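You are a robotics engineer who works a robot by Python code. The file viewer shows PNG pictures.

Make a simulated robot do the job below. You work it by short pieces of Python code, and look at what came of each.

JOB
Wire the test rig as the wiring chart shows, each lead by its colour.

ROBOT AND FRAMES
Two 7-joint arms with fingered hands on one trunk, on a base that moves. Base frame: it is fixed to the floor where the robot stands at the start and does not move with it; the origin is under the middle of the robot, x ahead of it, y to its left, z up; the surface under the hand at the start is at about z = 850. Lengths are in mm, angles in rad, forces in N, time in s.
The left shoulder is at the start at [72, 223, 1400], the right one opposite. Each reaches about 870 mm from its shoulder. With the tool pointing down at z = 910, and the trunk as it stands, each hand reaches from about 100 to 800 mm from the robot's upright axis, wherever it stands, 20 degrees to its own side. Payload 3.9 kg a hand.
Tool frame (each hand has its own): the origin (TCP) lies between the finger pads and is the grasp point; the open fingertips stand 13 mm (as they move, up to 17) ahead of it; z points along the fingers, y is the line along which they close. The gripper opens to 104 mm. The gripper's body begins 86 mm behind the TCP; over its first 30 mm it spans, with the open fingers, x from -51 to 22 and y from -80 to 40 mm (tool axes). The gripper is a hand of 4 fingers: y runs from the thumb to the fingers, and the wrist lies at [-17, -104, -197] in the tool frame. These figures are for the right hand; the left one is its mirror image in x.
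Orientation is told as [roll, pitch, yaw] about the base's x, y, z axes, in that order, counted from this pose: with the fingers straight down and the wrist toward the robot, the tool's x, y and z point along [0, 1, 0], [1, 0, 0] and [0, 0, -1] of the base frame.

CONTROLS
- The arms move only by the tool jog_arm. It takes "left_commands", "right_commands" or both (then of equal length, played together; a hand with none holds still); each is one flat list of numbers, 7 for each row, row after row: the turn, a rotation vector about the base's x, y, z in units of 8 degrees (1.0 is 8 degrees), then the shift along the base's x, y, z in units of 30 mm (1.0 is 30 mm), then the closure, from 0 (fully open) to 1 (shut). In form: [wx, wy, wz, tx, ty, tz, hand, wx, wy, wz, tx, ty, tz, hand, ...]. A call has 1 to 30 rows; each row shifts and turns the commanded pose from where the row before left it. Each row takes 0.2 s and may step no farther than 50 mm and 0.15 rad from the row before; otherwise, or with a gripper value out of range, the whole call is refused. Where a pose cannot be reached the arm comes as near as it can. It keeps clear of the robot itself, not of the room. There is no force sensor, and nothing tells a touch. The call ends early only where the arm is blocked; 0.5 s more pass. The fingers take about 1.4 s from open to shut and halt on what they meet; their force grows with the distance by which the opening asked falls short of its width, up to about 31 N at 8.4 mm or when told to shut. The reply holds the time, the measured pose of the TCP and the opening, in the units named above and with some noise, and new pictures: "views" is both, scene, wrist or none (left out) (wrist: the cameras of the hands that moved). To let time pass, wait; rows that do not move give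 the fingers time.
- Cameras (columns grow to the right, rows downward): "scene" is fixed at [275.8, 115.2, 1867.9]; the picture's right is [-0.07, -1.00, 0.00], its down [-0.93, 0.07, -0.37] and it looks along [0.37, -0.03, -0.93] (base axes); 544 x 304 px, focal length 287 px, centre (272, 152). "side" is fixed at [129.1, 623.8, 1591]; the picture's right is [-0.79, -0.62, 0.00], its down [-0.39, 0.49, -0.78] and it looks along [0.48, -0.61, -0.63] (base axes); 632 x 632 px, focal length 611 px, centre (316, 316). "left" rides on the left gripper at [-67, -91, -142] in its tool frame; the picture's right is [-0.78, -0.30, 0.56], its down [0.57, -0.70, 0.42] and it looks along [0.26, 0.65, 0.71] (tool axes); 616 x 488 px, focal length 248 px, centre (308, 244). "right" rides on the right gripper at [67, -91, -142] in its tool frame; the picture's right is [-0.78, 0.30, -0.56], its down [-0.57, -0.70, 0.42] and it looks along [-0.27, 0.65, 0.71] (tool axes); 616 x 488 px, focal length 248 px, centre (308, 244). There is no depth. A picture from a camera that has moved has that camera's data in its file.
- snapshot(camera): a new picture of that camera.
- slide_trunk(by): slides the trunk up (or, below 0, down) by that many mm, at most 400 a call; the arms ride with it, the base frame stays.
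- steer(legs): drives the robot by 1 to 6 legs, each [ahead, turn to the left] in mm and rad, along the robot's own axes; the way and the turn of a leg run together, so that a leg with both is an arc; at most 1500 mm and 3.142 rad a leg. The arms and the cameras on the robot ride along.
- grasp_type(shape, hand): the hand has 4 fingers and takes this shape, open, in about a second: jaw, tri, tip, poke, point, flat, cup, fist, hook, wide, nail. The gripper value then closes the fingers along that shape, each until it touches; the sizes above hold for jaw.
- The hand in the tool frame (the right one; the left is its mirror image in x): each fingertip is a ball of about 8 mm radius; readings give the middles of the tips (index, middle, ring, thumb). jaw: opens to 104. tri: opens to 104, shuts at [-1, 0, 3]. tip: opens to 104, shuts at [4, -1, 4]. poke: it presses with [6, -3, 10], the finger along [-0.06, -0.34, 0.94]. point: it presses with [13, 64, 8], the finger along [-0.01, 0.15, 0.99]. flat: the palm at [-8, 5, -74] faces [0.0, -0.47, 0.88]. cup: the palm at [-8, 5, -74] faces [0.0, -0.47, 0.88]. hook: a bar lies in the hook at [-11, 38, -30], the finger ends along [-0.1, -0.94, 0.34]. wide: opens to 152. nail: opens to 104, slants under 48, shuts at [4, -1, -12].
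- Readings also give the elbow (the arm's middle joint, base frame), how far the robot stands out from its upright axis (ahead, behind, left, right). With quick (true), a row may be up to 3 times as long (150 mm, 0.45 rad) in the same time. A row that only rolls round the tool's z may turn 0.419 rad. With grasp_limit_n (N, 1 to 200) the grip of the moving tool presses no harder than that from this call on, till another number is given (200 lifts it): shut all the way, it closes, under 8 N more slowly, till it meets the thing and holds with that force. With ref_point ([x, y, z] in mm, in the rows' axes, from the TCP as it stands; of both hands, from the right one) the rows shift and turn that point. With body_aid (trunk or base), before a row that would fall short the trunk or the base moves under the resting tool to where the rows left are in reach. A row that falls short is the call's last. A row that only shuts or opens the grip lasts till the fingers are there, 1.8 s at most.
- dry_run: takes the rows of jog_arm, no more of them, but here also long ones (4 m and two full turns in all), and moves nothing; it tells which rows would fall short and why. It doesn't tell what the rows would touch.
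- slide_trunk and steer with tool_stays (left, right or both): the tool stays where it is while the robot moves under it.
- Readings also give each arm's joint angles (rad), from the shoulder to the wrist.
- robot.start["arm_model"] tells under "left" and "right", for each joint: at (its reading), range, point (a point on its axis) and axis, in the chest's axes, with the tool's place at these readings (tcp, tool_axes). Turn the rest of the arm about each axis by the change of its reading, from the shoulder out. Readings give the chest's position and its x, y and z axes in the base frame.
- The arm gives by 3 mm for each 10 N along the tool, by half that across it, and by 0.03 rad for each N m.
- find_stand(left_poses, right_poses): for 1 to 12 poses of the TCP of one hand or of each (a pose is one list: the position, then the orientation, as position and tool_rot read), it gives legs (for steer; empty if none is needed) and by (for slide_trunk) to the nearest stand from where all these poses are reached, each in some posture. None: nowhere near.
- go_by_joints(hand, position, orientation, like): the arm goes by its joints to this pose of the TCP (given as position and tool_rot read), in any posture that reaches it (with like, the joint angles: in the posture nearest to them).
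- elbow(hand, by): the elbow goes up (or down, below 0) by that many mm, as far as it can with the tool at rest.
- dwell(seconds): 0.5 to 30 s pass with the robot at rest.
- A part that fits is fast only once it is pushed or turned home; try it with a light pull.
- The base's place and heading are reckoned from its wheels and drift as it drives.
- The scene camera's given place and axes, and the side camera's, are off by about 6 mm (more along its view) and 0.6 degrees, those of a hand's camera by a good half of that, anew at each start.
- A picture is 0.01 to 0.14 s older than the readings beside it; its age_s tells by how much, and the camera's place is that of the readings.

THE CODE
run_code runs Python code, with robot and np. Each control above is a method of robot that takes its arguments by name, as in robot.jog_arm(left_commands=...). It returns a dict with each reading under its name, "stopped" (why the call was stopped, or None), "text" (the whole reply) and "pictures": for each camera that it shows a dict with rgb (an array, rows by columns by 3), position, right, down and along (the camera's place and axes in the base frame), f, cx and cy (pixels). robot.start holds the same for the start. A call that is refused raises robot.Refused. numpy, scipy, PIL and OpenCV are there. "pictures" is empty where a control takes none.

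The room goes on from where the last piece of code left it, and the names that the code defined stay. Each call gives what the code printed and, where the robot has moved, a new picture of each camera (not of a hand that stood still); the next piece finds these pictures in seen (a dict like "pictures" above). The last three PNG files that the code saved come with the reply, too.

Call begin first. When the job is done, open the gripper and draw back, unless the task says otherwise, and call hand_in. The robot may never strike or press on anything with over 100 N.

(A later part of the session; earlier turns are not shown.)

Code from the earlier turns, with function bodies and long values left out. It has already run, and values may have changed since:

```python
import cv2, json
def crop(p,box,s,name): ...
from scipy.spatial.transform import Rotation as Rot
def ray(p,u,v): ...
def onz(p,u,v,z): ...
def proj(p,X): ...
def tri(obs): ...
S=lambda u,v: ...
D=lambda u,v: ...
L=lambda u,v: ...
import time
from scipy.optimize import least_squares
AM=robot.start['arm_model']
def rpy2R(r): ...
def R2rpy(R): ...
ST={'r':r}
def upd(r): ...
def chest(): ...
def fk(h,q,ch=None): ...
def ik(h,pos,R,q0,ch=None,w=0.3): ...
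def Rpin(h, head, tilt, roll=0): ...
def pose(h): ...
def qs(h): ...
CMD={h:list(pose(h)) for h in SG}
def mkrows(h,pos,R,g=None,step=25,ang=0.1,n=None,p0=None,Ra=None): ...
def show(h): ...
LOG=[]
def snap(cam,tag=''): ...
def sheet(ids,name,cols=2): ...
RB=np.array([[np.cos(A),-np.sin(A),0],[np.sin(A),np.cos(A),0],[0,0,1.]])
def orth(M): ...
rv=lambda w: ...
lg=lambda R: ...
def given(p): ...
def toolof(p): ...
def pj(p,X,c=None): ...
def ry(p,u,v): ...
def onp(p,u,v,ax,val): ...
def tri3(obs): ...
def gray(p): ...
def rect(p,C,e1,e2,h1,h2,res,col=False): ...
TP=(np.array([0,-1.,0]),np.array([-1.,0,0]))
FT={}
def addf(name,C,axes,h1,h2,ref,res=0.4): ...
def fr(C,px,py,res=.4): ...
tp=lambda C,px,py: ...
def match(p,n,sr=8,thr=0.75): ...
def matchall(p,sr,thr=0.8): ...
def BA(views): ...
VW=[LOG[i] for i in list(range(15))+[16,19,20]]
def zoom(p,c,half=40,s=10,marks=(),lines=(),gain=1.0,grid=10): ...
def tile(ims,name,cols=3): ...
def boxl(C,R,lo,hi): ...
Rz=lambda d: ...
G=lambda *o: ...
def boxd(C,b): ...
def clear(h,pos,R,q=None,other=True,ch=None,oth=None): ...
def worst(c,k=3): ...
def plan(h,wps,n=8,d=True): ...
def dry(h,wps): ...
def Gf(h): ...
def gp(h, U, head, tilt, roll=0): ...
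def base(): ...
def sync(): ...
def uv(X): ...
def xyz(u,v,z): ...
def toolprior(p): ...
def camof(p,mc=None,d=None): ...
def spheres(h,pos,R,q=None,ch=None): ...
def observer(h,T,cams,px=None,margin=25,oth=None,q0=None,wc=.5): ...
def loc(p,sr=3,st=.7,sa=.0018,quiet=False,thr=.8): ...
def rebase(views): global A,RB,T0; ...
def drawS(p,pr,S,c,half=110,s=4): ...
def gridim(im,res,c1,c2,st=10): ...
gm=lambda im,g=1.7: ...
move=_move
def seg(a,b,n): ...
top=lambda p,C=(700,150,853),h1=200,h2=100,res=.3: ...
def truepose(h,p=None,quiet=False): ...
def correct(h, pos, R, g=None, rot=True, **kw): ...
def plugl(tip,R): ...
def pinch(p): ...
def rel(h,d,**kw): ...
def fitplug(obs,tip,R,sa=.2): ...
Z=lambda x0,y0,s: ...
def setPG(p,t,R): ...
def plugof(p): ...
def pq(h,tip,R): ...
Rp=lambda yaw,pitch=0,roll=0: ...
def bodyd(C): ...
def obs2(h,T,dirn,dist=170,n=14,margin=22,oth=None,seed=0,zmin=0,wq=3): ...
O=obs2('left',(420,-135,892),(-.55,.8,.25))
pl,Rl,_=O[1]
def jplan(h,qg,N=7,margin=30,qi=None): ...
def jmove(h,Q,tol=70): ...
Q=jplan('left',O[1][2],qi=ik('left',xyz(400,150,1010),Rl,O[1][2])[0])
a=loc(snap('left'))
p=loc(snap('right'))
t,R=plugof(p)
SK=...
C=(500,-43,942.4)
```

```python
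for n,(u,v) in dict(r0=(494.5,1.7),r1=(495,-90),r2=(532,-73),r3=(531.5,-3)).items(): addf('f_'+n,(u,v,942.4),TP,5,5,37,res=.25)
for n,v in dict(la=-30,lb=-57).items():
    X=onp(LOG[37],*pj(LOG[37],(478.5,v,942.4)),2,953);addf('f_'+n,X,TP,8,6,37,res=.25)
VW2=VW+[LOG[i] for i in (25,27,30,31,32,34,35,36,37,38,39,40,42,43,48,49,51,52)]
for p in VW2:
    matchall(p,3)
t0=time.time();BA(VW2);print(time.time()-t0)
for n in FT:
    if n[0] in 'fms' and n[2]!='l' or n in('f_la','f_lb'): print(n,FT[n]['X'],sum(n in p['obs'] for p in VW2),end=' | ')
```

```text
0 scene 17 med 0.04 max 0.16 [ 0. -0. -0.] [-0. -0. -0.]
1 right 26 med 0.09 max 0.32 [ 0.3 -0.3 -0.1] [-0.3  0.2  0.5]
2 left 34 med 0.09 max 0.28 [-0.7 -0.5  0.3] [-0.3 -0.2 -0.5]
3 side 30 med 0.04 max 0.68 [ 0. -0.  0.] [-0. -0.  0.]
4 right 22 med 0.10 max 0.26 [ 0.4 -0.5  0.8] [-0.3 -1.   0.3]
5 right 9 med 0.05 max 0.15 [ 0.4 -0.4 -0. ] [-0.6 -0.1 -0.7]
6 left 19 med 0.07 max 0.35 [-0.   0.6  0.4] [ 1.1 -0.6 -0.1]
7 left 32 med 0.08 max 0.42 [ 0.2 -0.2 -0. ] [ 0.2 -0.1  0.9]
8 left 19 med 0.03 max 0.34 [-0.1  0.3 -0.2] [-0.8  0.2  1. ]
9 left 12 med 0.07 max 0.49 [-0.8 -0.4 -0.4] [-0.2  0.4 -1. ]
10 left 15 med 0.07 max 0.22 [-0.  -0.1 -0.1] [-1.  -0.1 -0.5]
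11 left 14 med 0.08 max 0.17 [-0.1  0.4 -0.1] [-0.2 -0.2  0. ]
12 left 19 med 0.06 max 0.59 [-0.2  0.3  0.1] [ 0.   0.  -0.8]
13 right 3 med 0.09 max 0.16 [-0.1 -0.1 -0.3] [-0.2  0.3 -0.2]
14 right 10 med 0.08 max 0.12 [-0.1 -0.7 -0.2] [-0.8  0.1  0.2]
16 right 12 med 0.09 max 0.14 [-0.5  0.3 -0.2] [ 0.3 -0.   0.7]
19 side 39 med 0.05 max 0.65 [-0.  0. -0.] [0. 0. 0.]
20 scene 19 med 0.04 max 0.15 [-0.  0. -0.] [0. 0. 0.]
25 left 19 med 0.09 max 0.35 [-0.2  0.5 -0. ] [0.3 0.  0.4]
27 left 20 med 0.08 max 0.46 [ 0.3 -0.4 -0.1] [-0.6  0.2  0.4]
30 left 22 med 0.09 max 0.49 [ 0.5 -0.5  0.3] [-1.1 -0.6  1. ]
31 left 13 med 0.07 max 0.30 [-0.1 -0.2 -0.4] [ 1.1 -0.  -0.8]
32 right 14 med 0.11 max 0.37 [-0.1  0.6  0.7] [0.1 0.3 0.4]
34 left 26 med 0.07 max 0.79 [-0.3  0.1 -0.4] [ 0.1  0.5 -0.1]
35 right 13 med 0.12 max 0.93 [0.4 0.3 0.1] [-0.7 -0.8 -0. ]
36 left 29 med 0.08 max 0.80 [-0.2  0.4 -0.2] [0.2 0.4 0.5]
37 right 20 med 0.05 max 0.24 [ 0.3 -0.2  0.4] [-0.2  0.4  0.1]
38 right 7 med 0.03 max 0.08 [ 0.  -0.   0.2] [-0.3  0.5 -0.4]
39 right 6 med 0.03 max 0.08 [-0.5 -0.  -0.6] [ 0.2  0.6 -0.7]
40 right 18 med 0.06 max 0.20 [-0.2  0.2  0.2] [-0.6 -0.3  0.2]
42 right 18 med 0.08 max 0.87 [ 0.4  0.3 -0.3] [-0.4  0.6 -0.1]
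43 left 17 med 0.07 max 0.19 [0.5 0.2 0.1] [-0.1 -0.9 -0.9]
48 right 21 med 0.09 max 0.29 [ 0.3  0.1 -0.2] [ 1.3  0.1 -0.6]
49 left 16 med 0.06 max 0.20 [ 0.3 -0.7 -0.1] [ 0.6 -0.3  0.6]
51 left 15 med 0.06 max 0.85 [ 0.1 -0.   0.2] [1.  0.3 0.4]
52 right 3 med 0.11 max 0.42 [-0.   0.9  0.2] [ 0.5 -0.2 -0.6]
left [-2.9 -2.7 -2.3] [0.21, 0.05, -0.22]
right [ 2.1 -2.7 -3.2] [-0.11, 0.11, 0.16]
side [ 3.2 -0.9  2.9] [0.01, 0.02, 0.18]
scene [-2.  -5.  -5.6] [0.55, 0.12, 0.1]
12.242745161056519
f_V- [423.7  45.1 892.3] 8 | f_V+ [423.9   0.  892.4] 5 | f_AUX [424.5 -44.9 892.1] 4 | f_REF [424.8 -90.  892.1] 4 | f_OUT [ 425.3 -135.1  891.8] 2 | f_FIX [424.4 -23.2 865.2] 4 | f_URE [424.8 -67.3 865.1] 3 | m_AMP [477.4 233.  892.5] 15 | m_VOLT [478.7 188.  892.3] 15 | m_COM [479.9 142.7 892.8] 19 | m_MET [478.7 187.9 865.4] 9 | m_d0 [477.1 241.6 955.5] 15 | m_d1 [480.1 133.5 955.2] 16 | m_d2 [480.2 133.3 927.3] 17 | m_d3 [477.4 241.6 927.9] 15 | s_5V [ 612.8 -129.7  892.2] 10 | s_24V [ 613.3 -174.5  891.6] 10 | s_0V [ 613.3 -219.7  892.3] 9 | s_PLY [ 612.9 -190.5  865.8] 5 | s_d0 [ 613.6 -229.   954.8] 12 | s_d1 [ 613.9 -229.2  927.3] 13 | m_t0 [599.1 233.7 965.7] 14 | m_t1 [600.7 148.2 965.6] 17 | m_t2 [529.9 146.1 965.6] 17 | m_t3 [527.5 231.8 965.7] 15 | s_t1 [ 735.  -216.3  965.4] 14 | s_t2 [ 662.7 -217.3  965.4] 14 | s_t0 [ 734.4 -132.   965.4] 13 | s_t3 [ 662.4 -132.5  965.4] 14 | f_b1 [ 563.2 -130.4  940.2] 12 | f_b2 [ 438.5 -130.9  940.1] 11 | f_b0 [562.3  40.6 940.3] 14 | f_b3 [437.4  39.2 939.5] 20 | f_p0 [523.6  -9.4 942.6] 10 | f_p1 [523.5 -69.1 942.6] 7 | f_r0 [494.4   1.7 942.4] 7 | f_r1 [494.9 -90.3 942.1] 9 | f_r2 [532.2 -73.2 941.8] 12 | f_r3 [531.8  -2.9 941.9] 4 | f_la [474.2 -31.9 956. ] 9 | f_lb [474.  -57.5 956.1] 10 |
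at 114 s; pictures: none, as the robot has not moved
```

```python
for n,k in {'V-':'f_V-','V+':'f_V+','REF':'f_REF','OUT':'f_OUT','VOLT':'m_VOLT','COM':'m_COM','24V':'s_24V','0V':'s_0V'}.items():
    T=cv2.GaussianBlur(FT[k]['T'],(0,0),1);H=T.shape[0]//2;yy,xx=np.mgrid[-H:H+1,-H:H+1]*.4
    def f(x):
        r=np.hypot(xx-x[0],yy-x[1]);m=1/(1+np.exp(-(r-x[2])/.5));ring=np.exp(-((r-2.6)/.9)**2)
        return (x[3]+m*(x[4]+x[5]*xx+x[6]*yy)+x[7]*ring-T)[np.hypot(xx,yy)<11.5]
    x=least_squares(f,[0,0,9,20,50,0,0,20]).x;SK[n]=FT[k]['X']+[0,-x[0],-x[1]];print(n,SK[n],x[:3])
a=LOG[51];p=LOG[52];t,R=plugof(p)
t,R=fitplug([(a,'tip',545,197.3),(a,'base',565,186.3),(p,'tip',259.3,294.2),(p,'base',278.5,295.1),(p,'frt',279.3,285.7),(p,'rrt',318.5,287.7)],t,R,sa=.05)
setPG(p,t,R)
def goplug(h,tip,R,p=None,rot=True,**kw):
    pos,Rt=pq(h,tip,R);t,Rc,p=truepose(h,p);d=pos-t;w=lg(Rt@Rc.T)
    if not rot: w=w*0;d=RB@(np.array(tip)-plugof(p)[0])
    print('step',d@RB,np.degrees(w@RB))
    move(h,CMD[h][0]+d,rv(w)@CMD[h][1],quiet=True,step=6,**kw)
def look(h,sk,name='a.png',half=30,s=12,ov=True):
    o='left' if h=='right' else 'right';a=loc(snap(o));p=loc(snap(h));t,R=plugof(p)
    print('tip',t,'tip-socket',t-SK[sk],'rpy',Rot.from_matrix(R).as_euler('xyz',degrees=True),'w',ST['r'][h+'_grip_width'])
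    c=lambda x:pj(x,t+R@[-10,0,0])
    tile([zoom(x,c(x),half,s,gain=1.6,grid=5) for x in (a,p)]+[zoom(x,c(x),half,s,lines=plugl(t,R),marks=[SK[sk]],gain=1.6,grid=5) for x in (a,p)],name,2)
    return a,p
goplug('right',SK['OUT']-[6,0,0],Rp(.5,0,-3),p)
a,p=look('right','OUT')
```

```text
V- [423.7  45.1 892.4] [-0.  -0.1  9. ]
V+ [423.9   0.1 892.5] [-0.1 -0.   9. ]
REF [424.8 -90.  892.3] [ 0.  -0.2  8.9]
OUT [ 425.3 -135.1  892.1] [ 0.  -0.3  8.9]
VOLT [478.7 187.7 892.5] [ 0.3 -0.1  8.7]
COM [479.9 142.8 892.5] [-0.1  0.3  8.8]
24V [ 613.3 -174.6  891.9] [ 0.2 -0.3  8.5]
0V [ 613.3 -219.6  892.5] [-0.  -0.2  8.3]
plug tip [ 407.4 -133.2  900.7] roll,pitch(down+),yaw [-1.3  0.1 -1.1] res [[-0.0, -0.0], [-0.2, 0.7], [0.2, -0.0], [0.1, -0.0], [0.6, -0.6], [0.4, -0.5]]
step [12.  -2.7 -8.6] [-1.7 -0.1  1.6]
loc 53 left 15 med 0.06 max 0.39 [-0.   0.1  0.4] [ 1.   0.4 -0.6]
loc 54 right 3 med 0.16 max 0.58 [-0.6 -0.2 -0.3] [ 1.1 -0.4 -1.7]
tip [ 418.2 -135.7  892.3] tip-socket [-7.1 -0.6  0.2] rpy [-2.7  0.   0.6] w 3.2
at 115 s; pictures: scene, right, side, a.png
```

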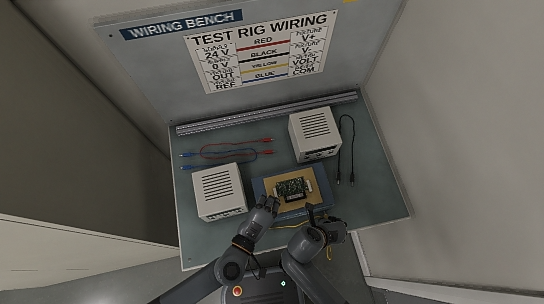

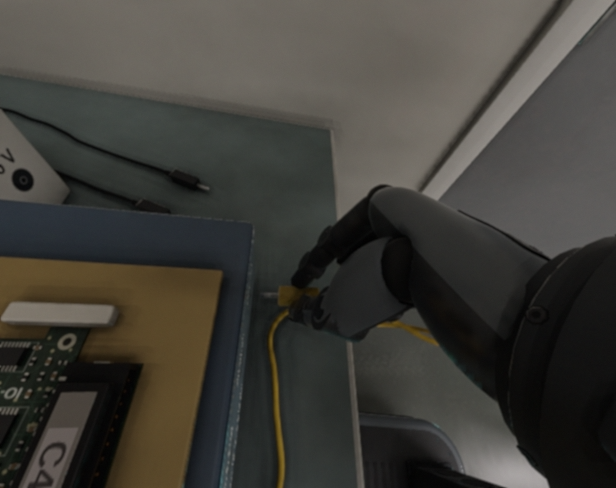

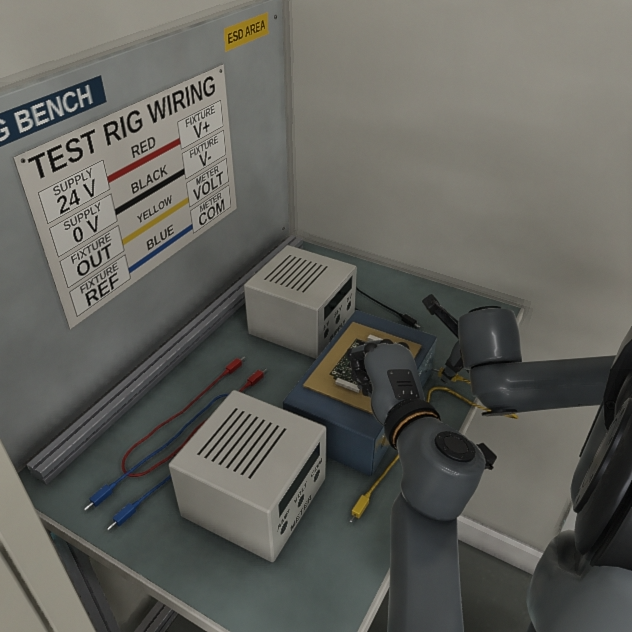

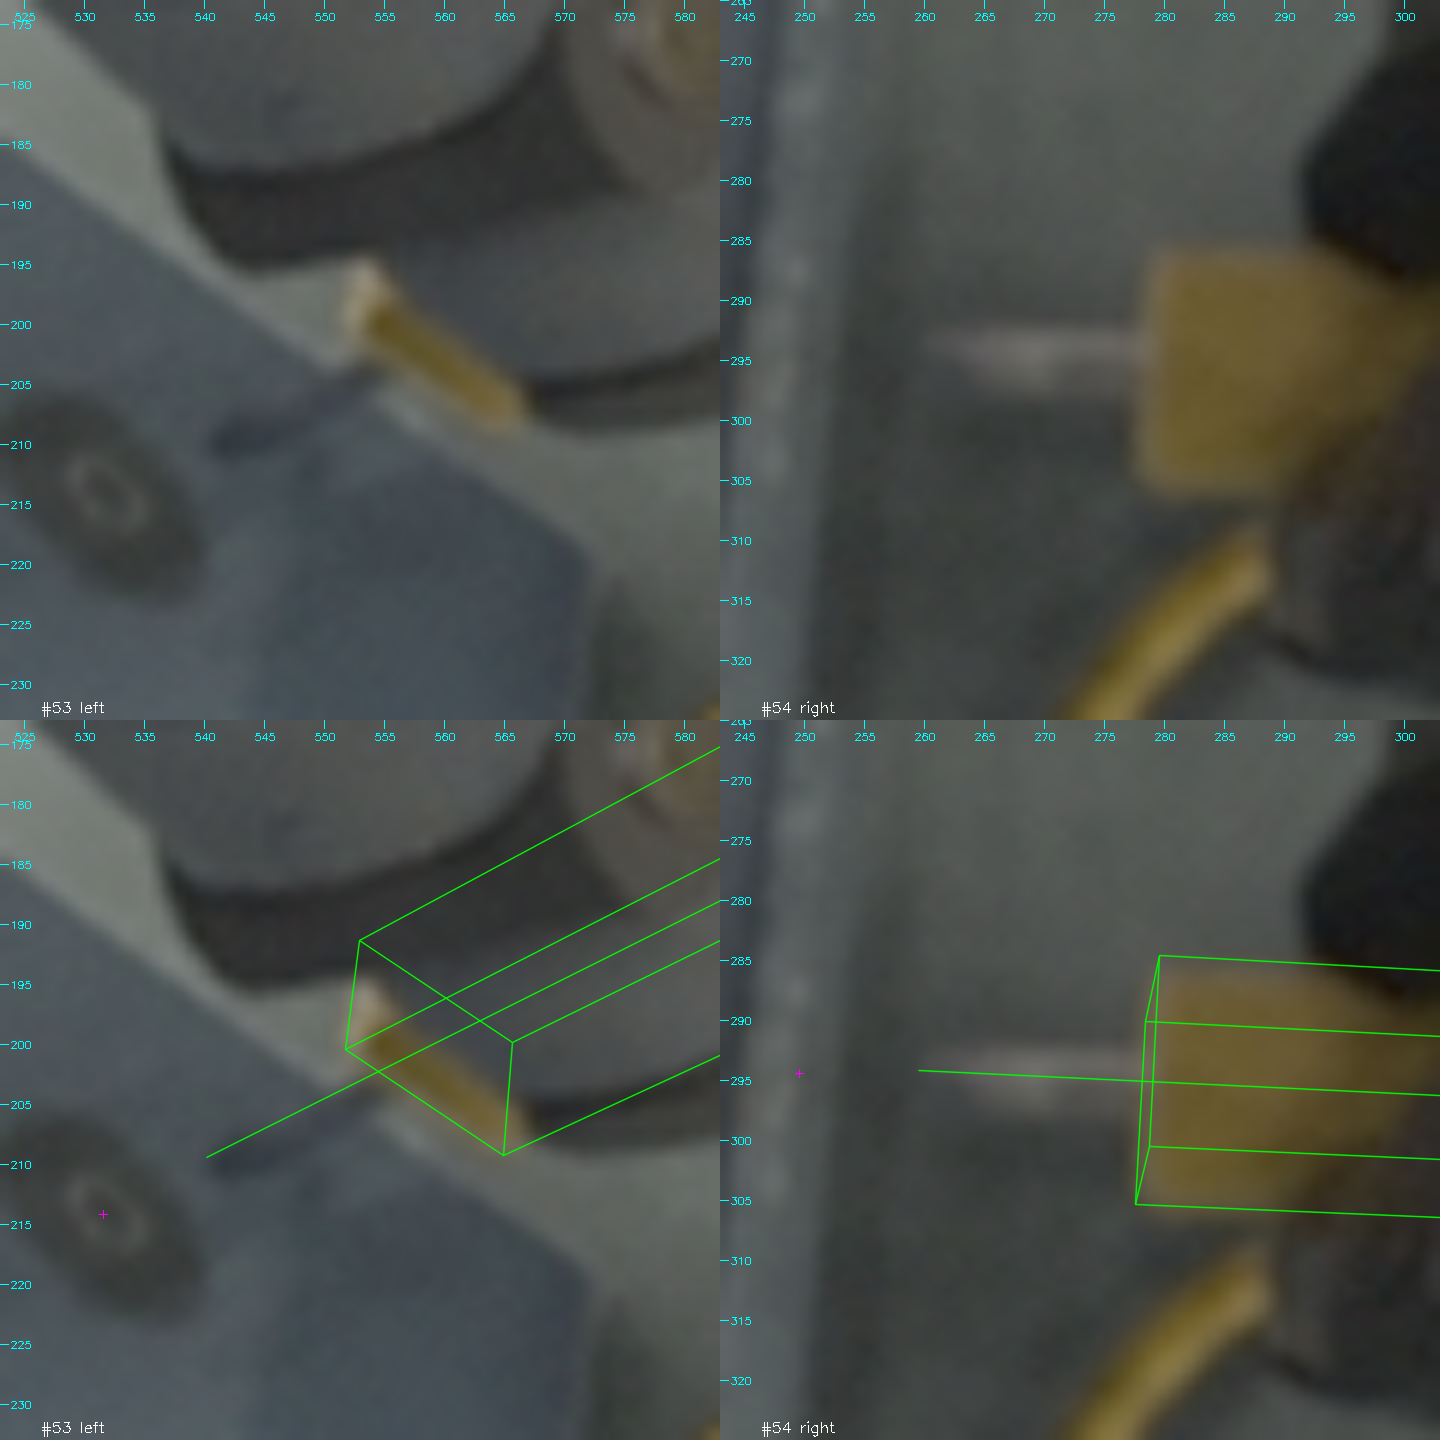

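```python
rel('right',(6,.4,0),step=3,quiet=True)
a,p=look('right','OUT','a.png')
e=plugof(p)[0]-SK['OUT']
rel('right',(5,-e[1]*.7,-e[2]*.7),step=2,quiet=True)
a,p=look('right','OUT','b.png')
```

```text
loc 55 left 14 med 0.07 max 0.74 [-0.   0.   0.4] [ 1.2  0.4 -0.4]
loc 56 right 4 med 0.12 max 0.98 [0.2 0.9 0.5] [ 2.2  0.9 -0.3]
tip [ 424.2 -134.5  891.2] tip-socket [-1.2  0.6 -0.9] rpy [-2.7 -0.   0.6] w 3.2
loc 57 left 13 med 0.09 max 0.37 [-0.   0.   0.4] [ 0.8  0.6 -1.1]
loc 58 right 4 med 0.12 max 0.99 [0.1 0.4 0.1] [ 1.8 -0.1  0.2]
tip [ 427.9 -134.9  892.1] tip-socket [ 2.6  0.2 -0. ] rpy [-2.7 -0.   0.6] w 3.3
at 117 s; pictures: scene, right, side, a.png, b.png
```

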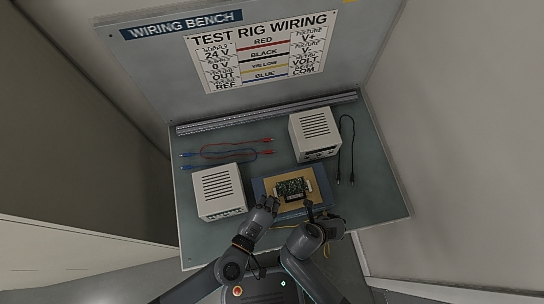

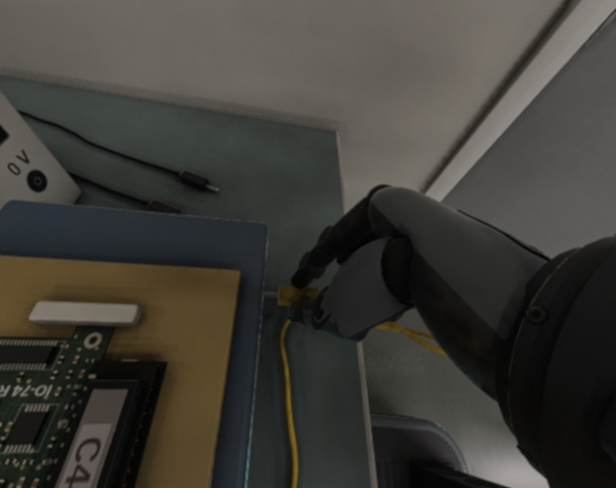

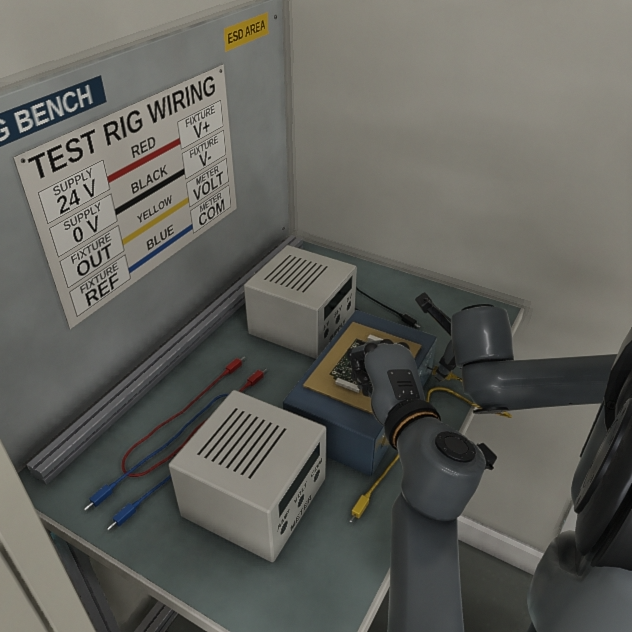

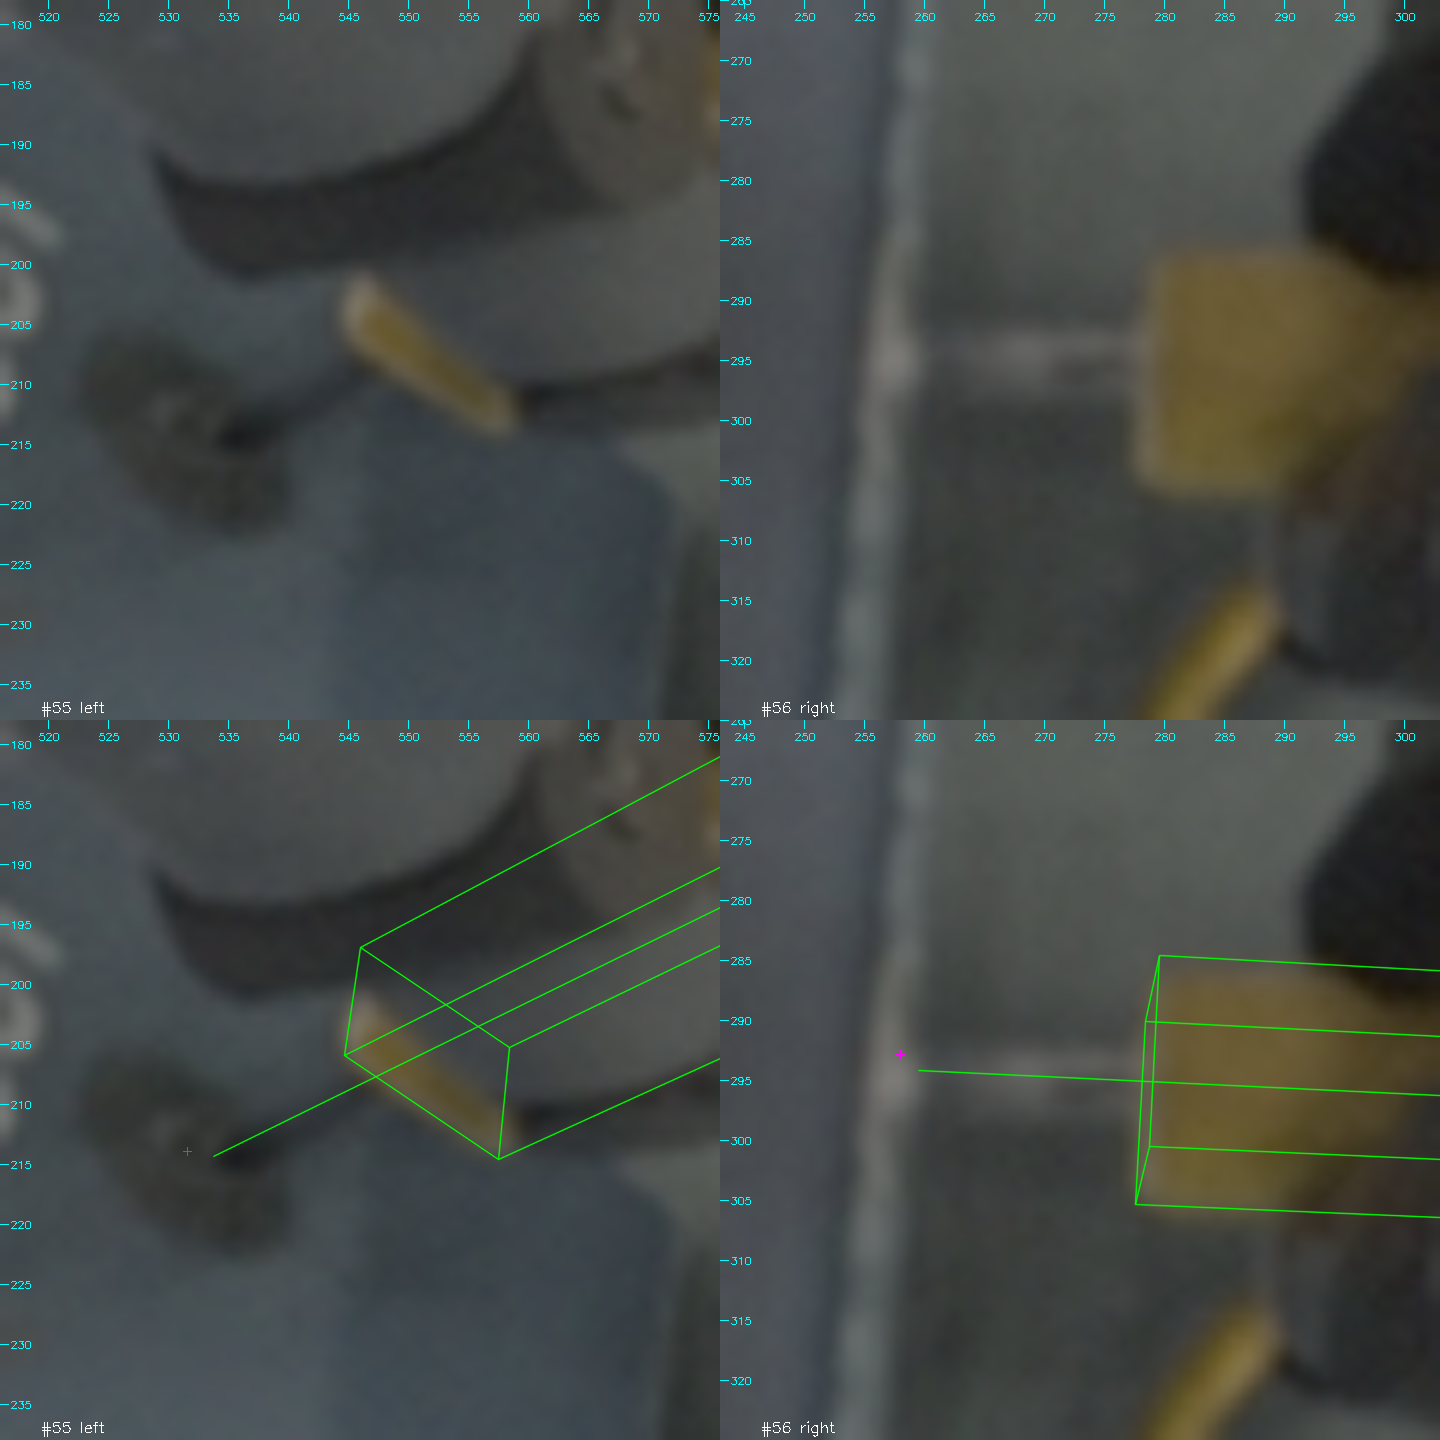

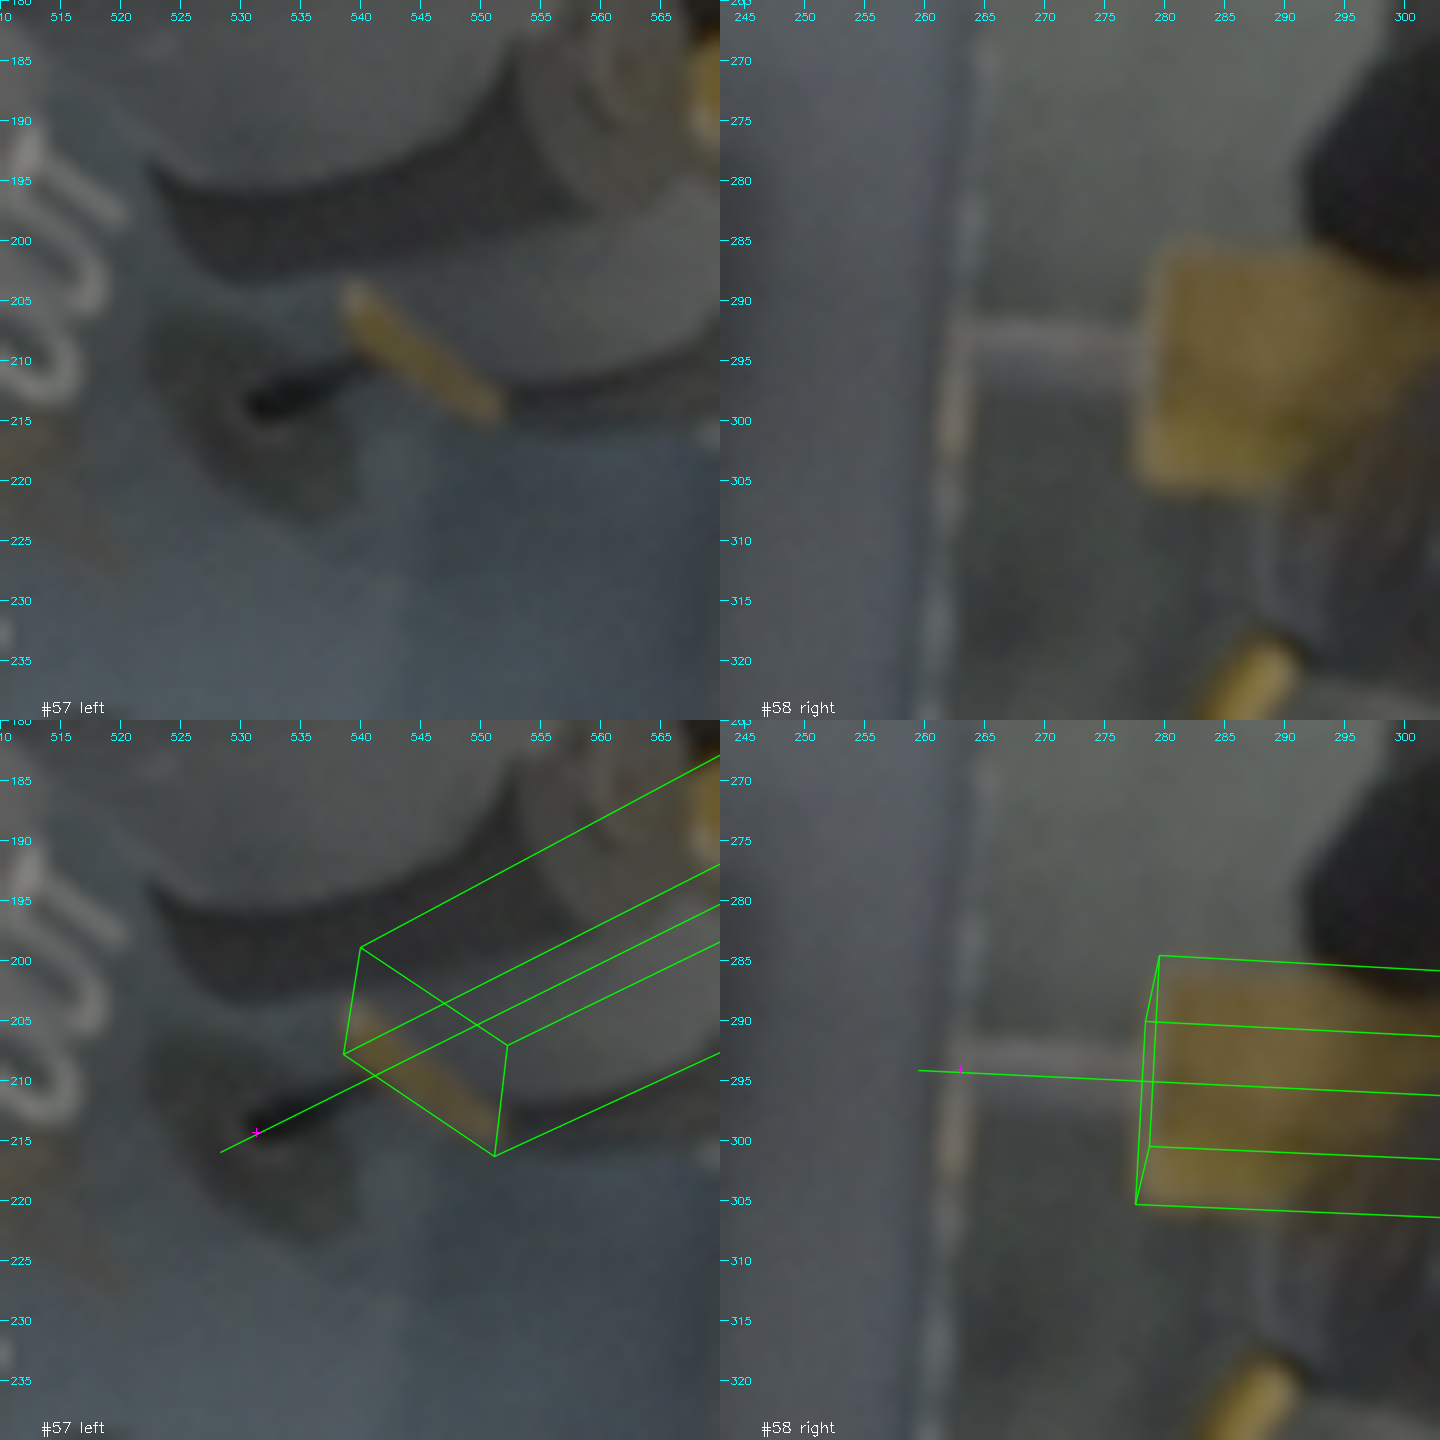

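```python
rel('right',(4,0,0),step=2,quiet=True);a,p=look('right','OUT','a.png')
rel('right',(4,0,0),step=2,quiet=True);a,p=look('right','OUT','a.png')
rel('right',(3,0,0),step=2,quiet=True);a,p=look('right','OUT','b.png')
```

```text
loc 59 left 13 med 0.10 max 0.77 [-0.1  0.1  0.4] [ 1.   0.3 -1.1]
loc 60 right 4 med 0.10 max 0.95 [-0.6  0.5  0.5] [ 1.6  0.1 -0.8]
tip [ 431.  -136.1  892.6] tip-socket [ 5.7 -1.   0.5] rpy [-2.8  0.   0.5] w 2.8
loc 61 left 13 med 0.05 max 0.71 [0.3 0.4 0.9] [ 1.   0.5 -0.8]
loc 62 right 5 med 0.10 max 0.86 [-0.3  0.7 -0.3] [ 1.8  0.8 -0.5]
tip [ 434.  -136.6  893.4] tip-socket [ 8.6 -1.4  1.2] rpy [-2.9  0.1  0.4] w 1.3
loc 63 left 13 med 0.06 max 0.93 [0.3 0.4 0.9] [ 1.   0.8 -0.7]
loc 64 right 5 med 0.10 max 1.15 [-0.2  0.8  0.6] [ 1.7  0.6 -0.2]
tip [ 435.2 -136.7  892.9] tip-socket [ 9.9 -1.6  0.8] rpy [-2.9  0.2  0.4] w 1.0
at 120 s; pictures: scene, right, side, a.png, b.png
```

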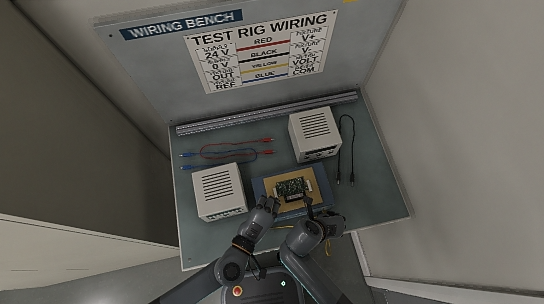

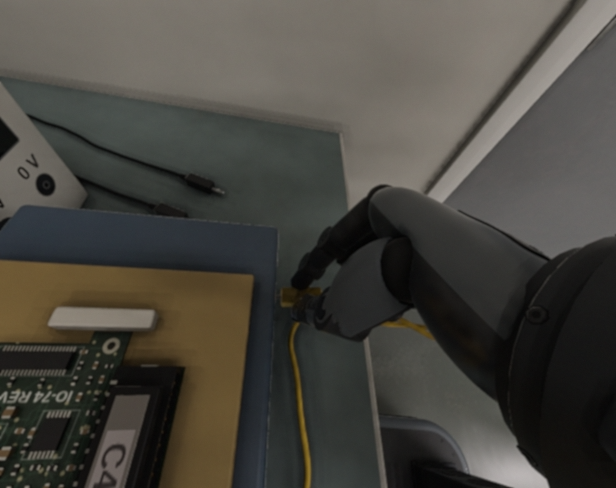

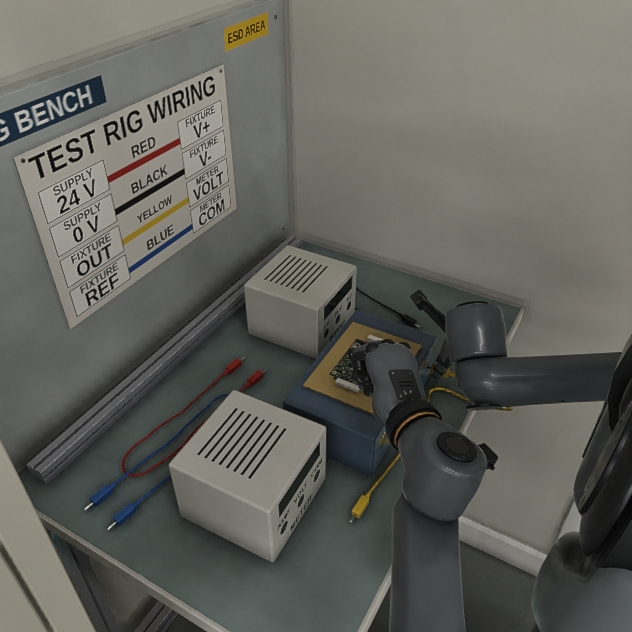

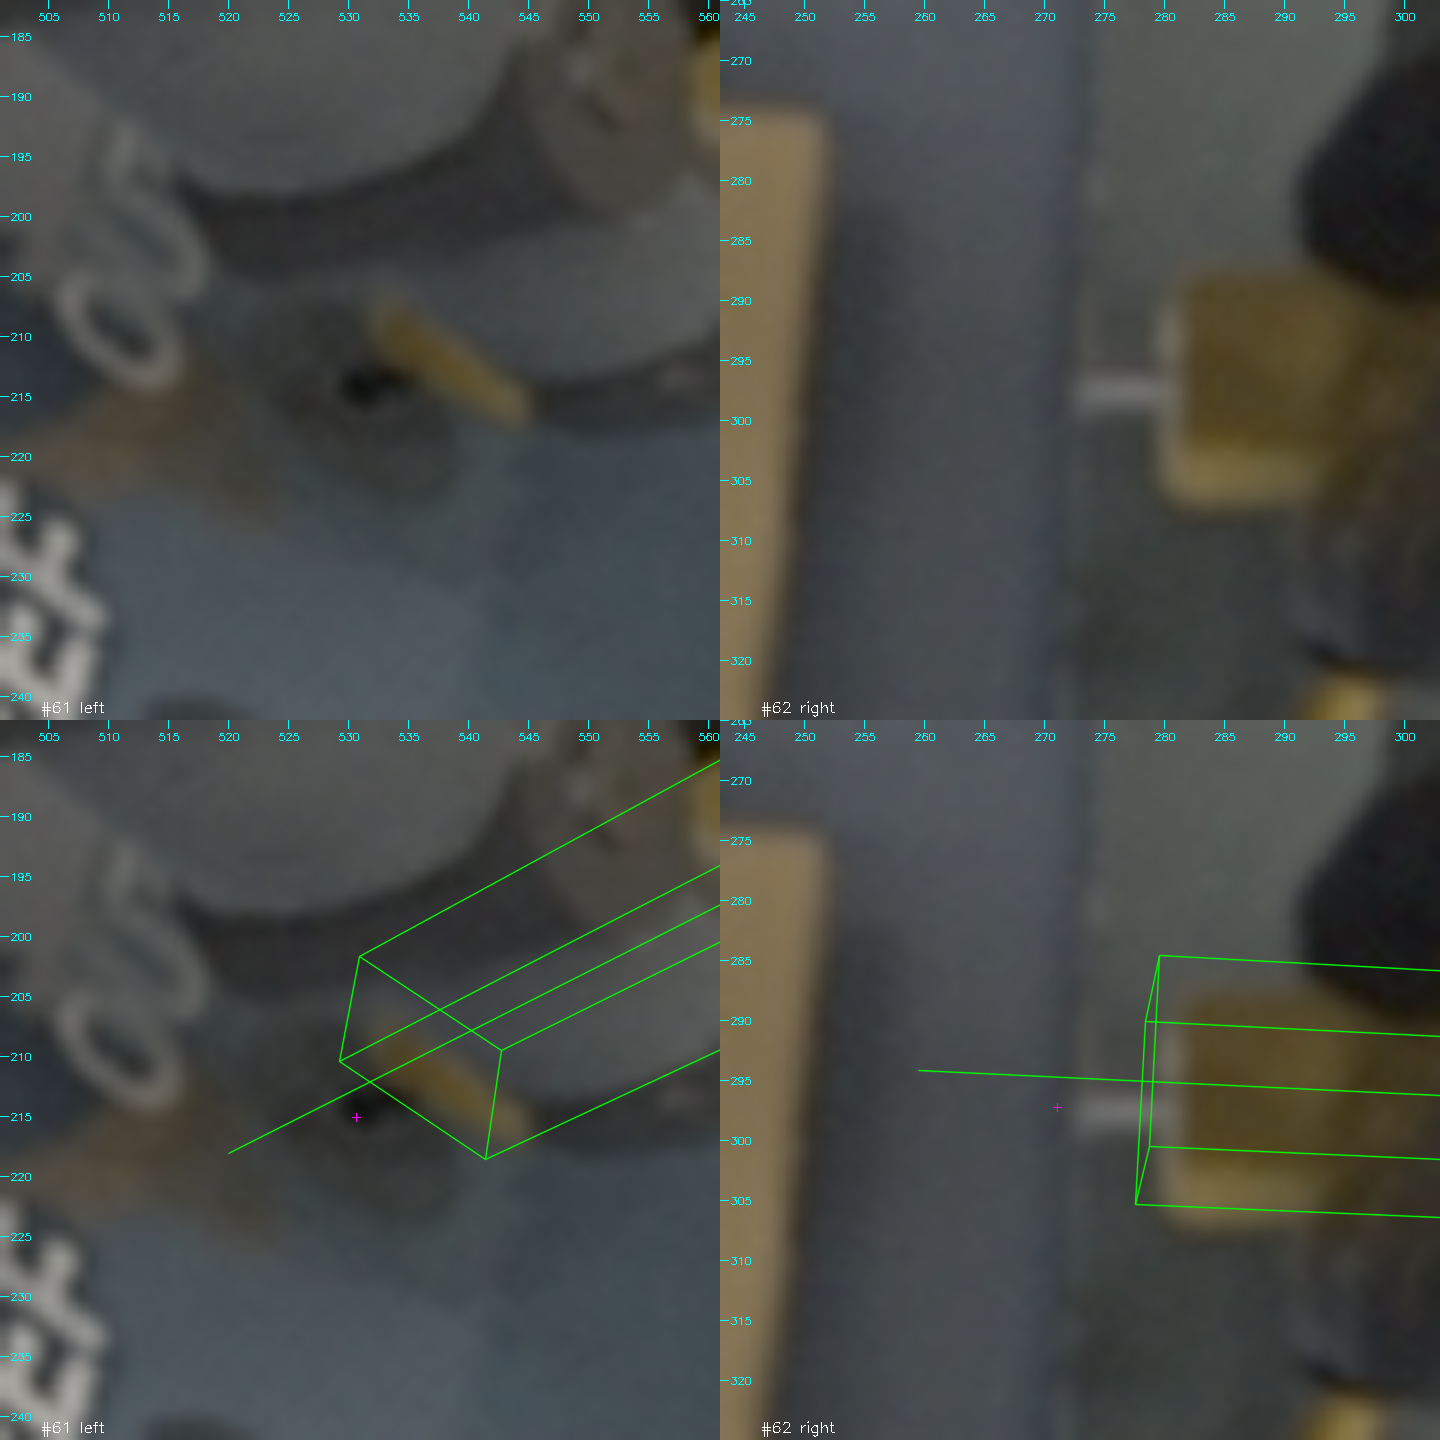

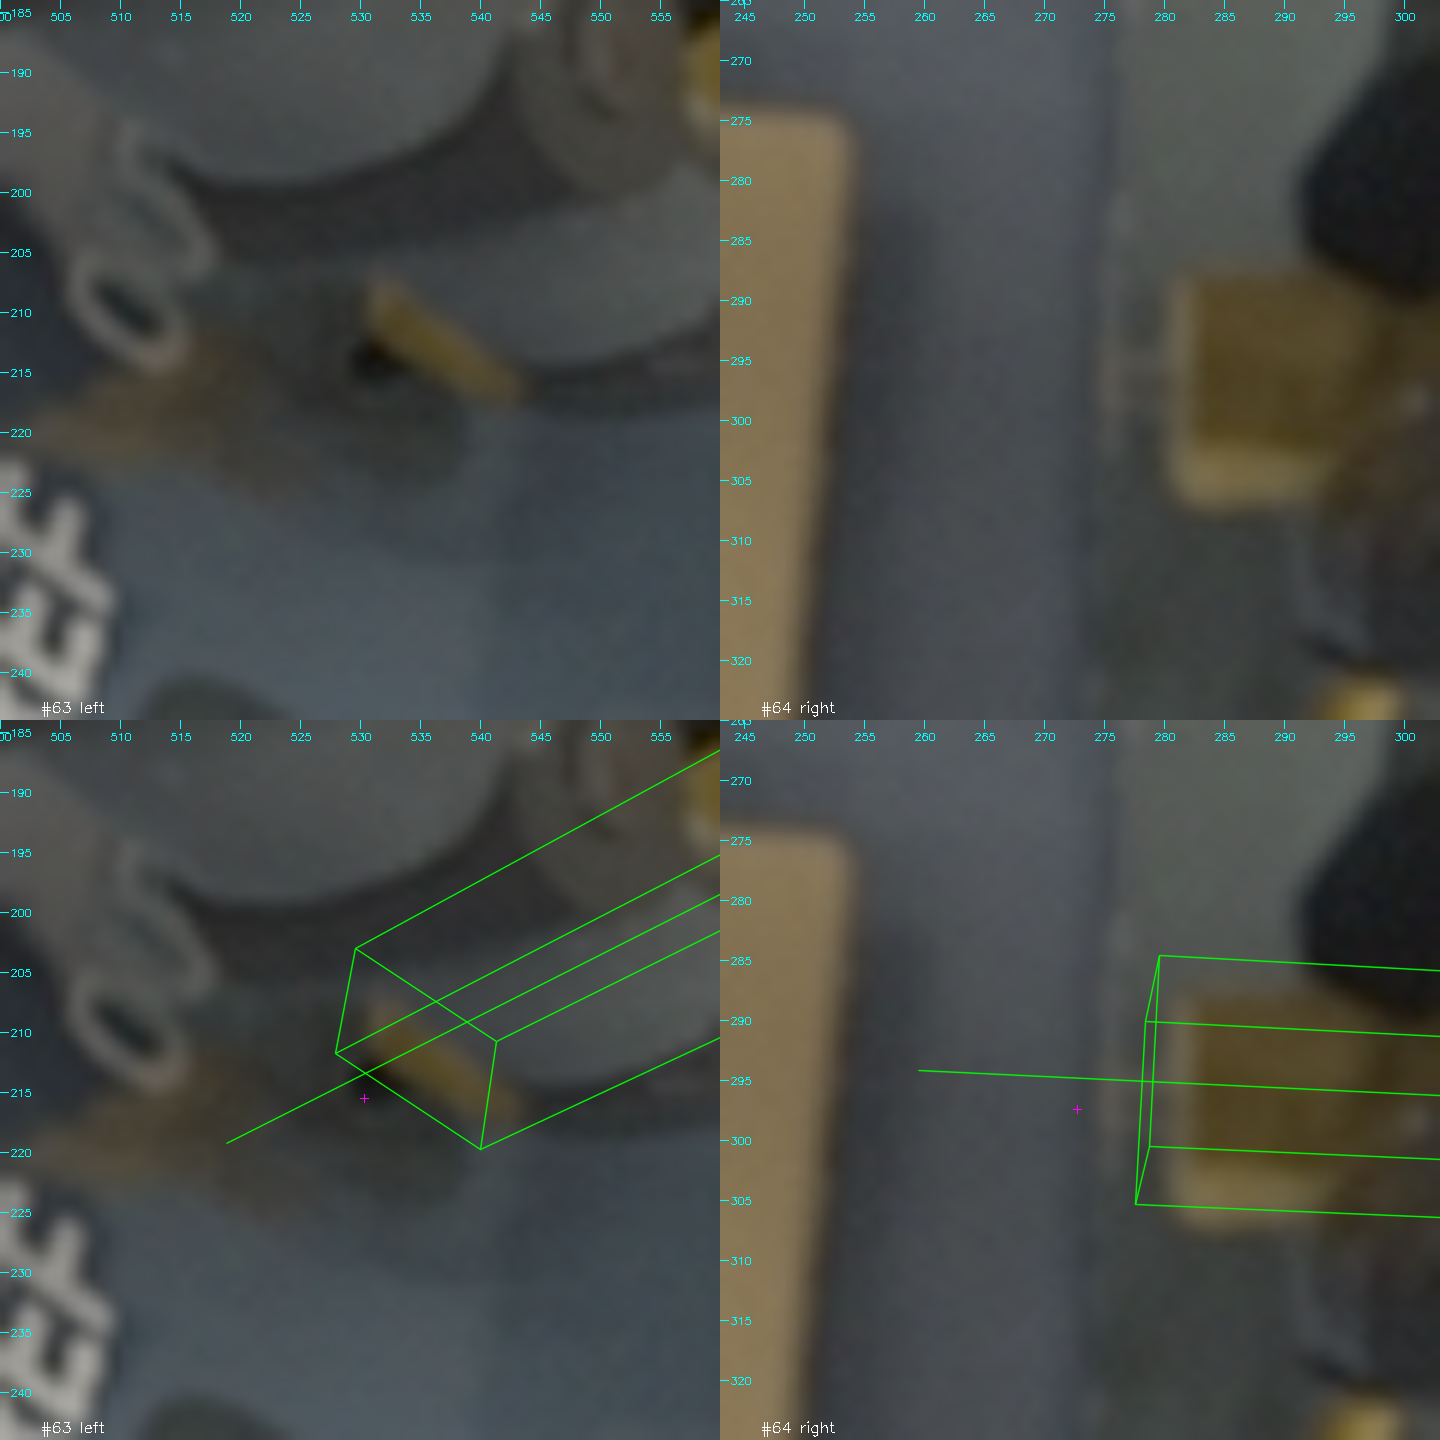

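```python
def resid(p):
    g={}
    for n,o in p['obs'].items():
        if FT[n].get('ok'): g.setdefault(n[0],[]).append(o-pj(p,FT[n]['X']))
    print(p['id'],{k:(len(v),np.mean(v,0).round(2).tolist()) for k,v in g.items()})
for i in (55,57,59,61,63,56,58,60,62,64): resid(LOG[i])
print(ST['r']['chest position'],ST['r']['right_fingertips']);show('right')
rel('right',(3,1.3,-.4),step=1.5,quiet=True);a,p=look('right','OUT','a.png');resid(a);resid(p)
print(ST['r']['chest position'],ST['r']['right_fingertips']);show('right')
```

```text
55 {'f': (12, [-0.02, 0.03]), 's': (2, [-0.05, -0.02])}
57 {'f': (11, [-0.01, 0.01]), 's': (2, [-0.06, -0.01])}
59 {'f': (11, [-0.02, 0.04]), 's': (2, [-0.06, 0.0])}
61 {'f': (11, [-0.01, 0.03]), 's': (2, [-0.06, -0.02])}
63 {'f': (11, [-0.02, 0.06]), 's': (2, [-0.08, -0.03])}
56 {'s': (1, [0.02, -0.15]), 'f': (3, [-0.28, 0.01])}
58 {'s': (1, [0.07, -0.12]), 'f': (3, [-0.29, -0.0])}
60 {'s': (1, [0.02, -0.1]), 'f': (3, [-0.28, 0.01])}
62 {'s': (2, [0.02, -0.07]), 'f': (3, [-0.24, -0.01])}
64 {'s': (2, [0.02, -0.07]), 'f': (3, [-0.35, 0.02])}
[30.0, 175.4, 1371.1] [[7.2, 5.6, 4.6], [-10.6, -2.2, -56.9], [-29.8, -3.9, -64.8], [-3.0, -12.3, 2.9]]
right uvz [ 400.2 -137.9  899.5] err [-3.1  0.4  1. ] rot err [-0.2  0.3  0.1] w 1.0 elb [  17.3 -137.7 1109.6] q [-0.367, 0.386, -0.593, 1.997, -0.51, -1.674, 2.548] stop None
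loc 65 left 13 med 0.10 max 1.21 [ 1.1  0.2 -0.4] [ 1.9  0.5 -0.7]
loc 66 right 6 med 0.15 max 1.01 [-0.1  0.4  0.3] [1.6 1.6 0.2]
tip [ 436.5 -136.3  892.2] tip-socket [11.2 -1.2  0.1] rpy [-2.9  0.2  0.4] w 0.6
65 {'f': (11, [-0.02, 0.08]), 's': (2, [-0.16, -0.02])}
66 {'s': (3, [0.05, -0.05]), 'f': (3, [-0.3, 0.03])}
[29.6, 175.3, 1371.1] [[7.2, 5.6, 4.6], [-10.6, -2.2, -56.9], [-29.8, -3.9, -64.8], [-2.0, -12.7, 2.4]]
right uvz [ 401.9 -137.1  899.1] err [-4.3 -0.4  1. ] rot err [-0.2  0.3  0.1] w 0.6 elb [  18.4 -138.2 1107.8] q [-0.361, 0.382, -0.593, 1.99, -0.51, -1.674, 2.548] stop None
at 121 s; pictures: scene, side, a.png
```

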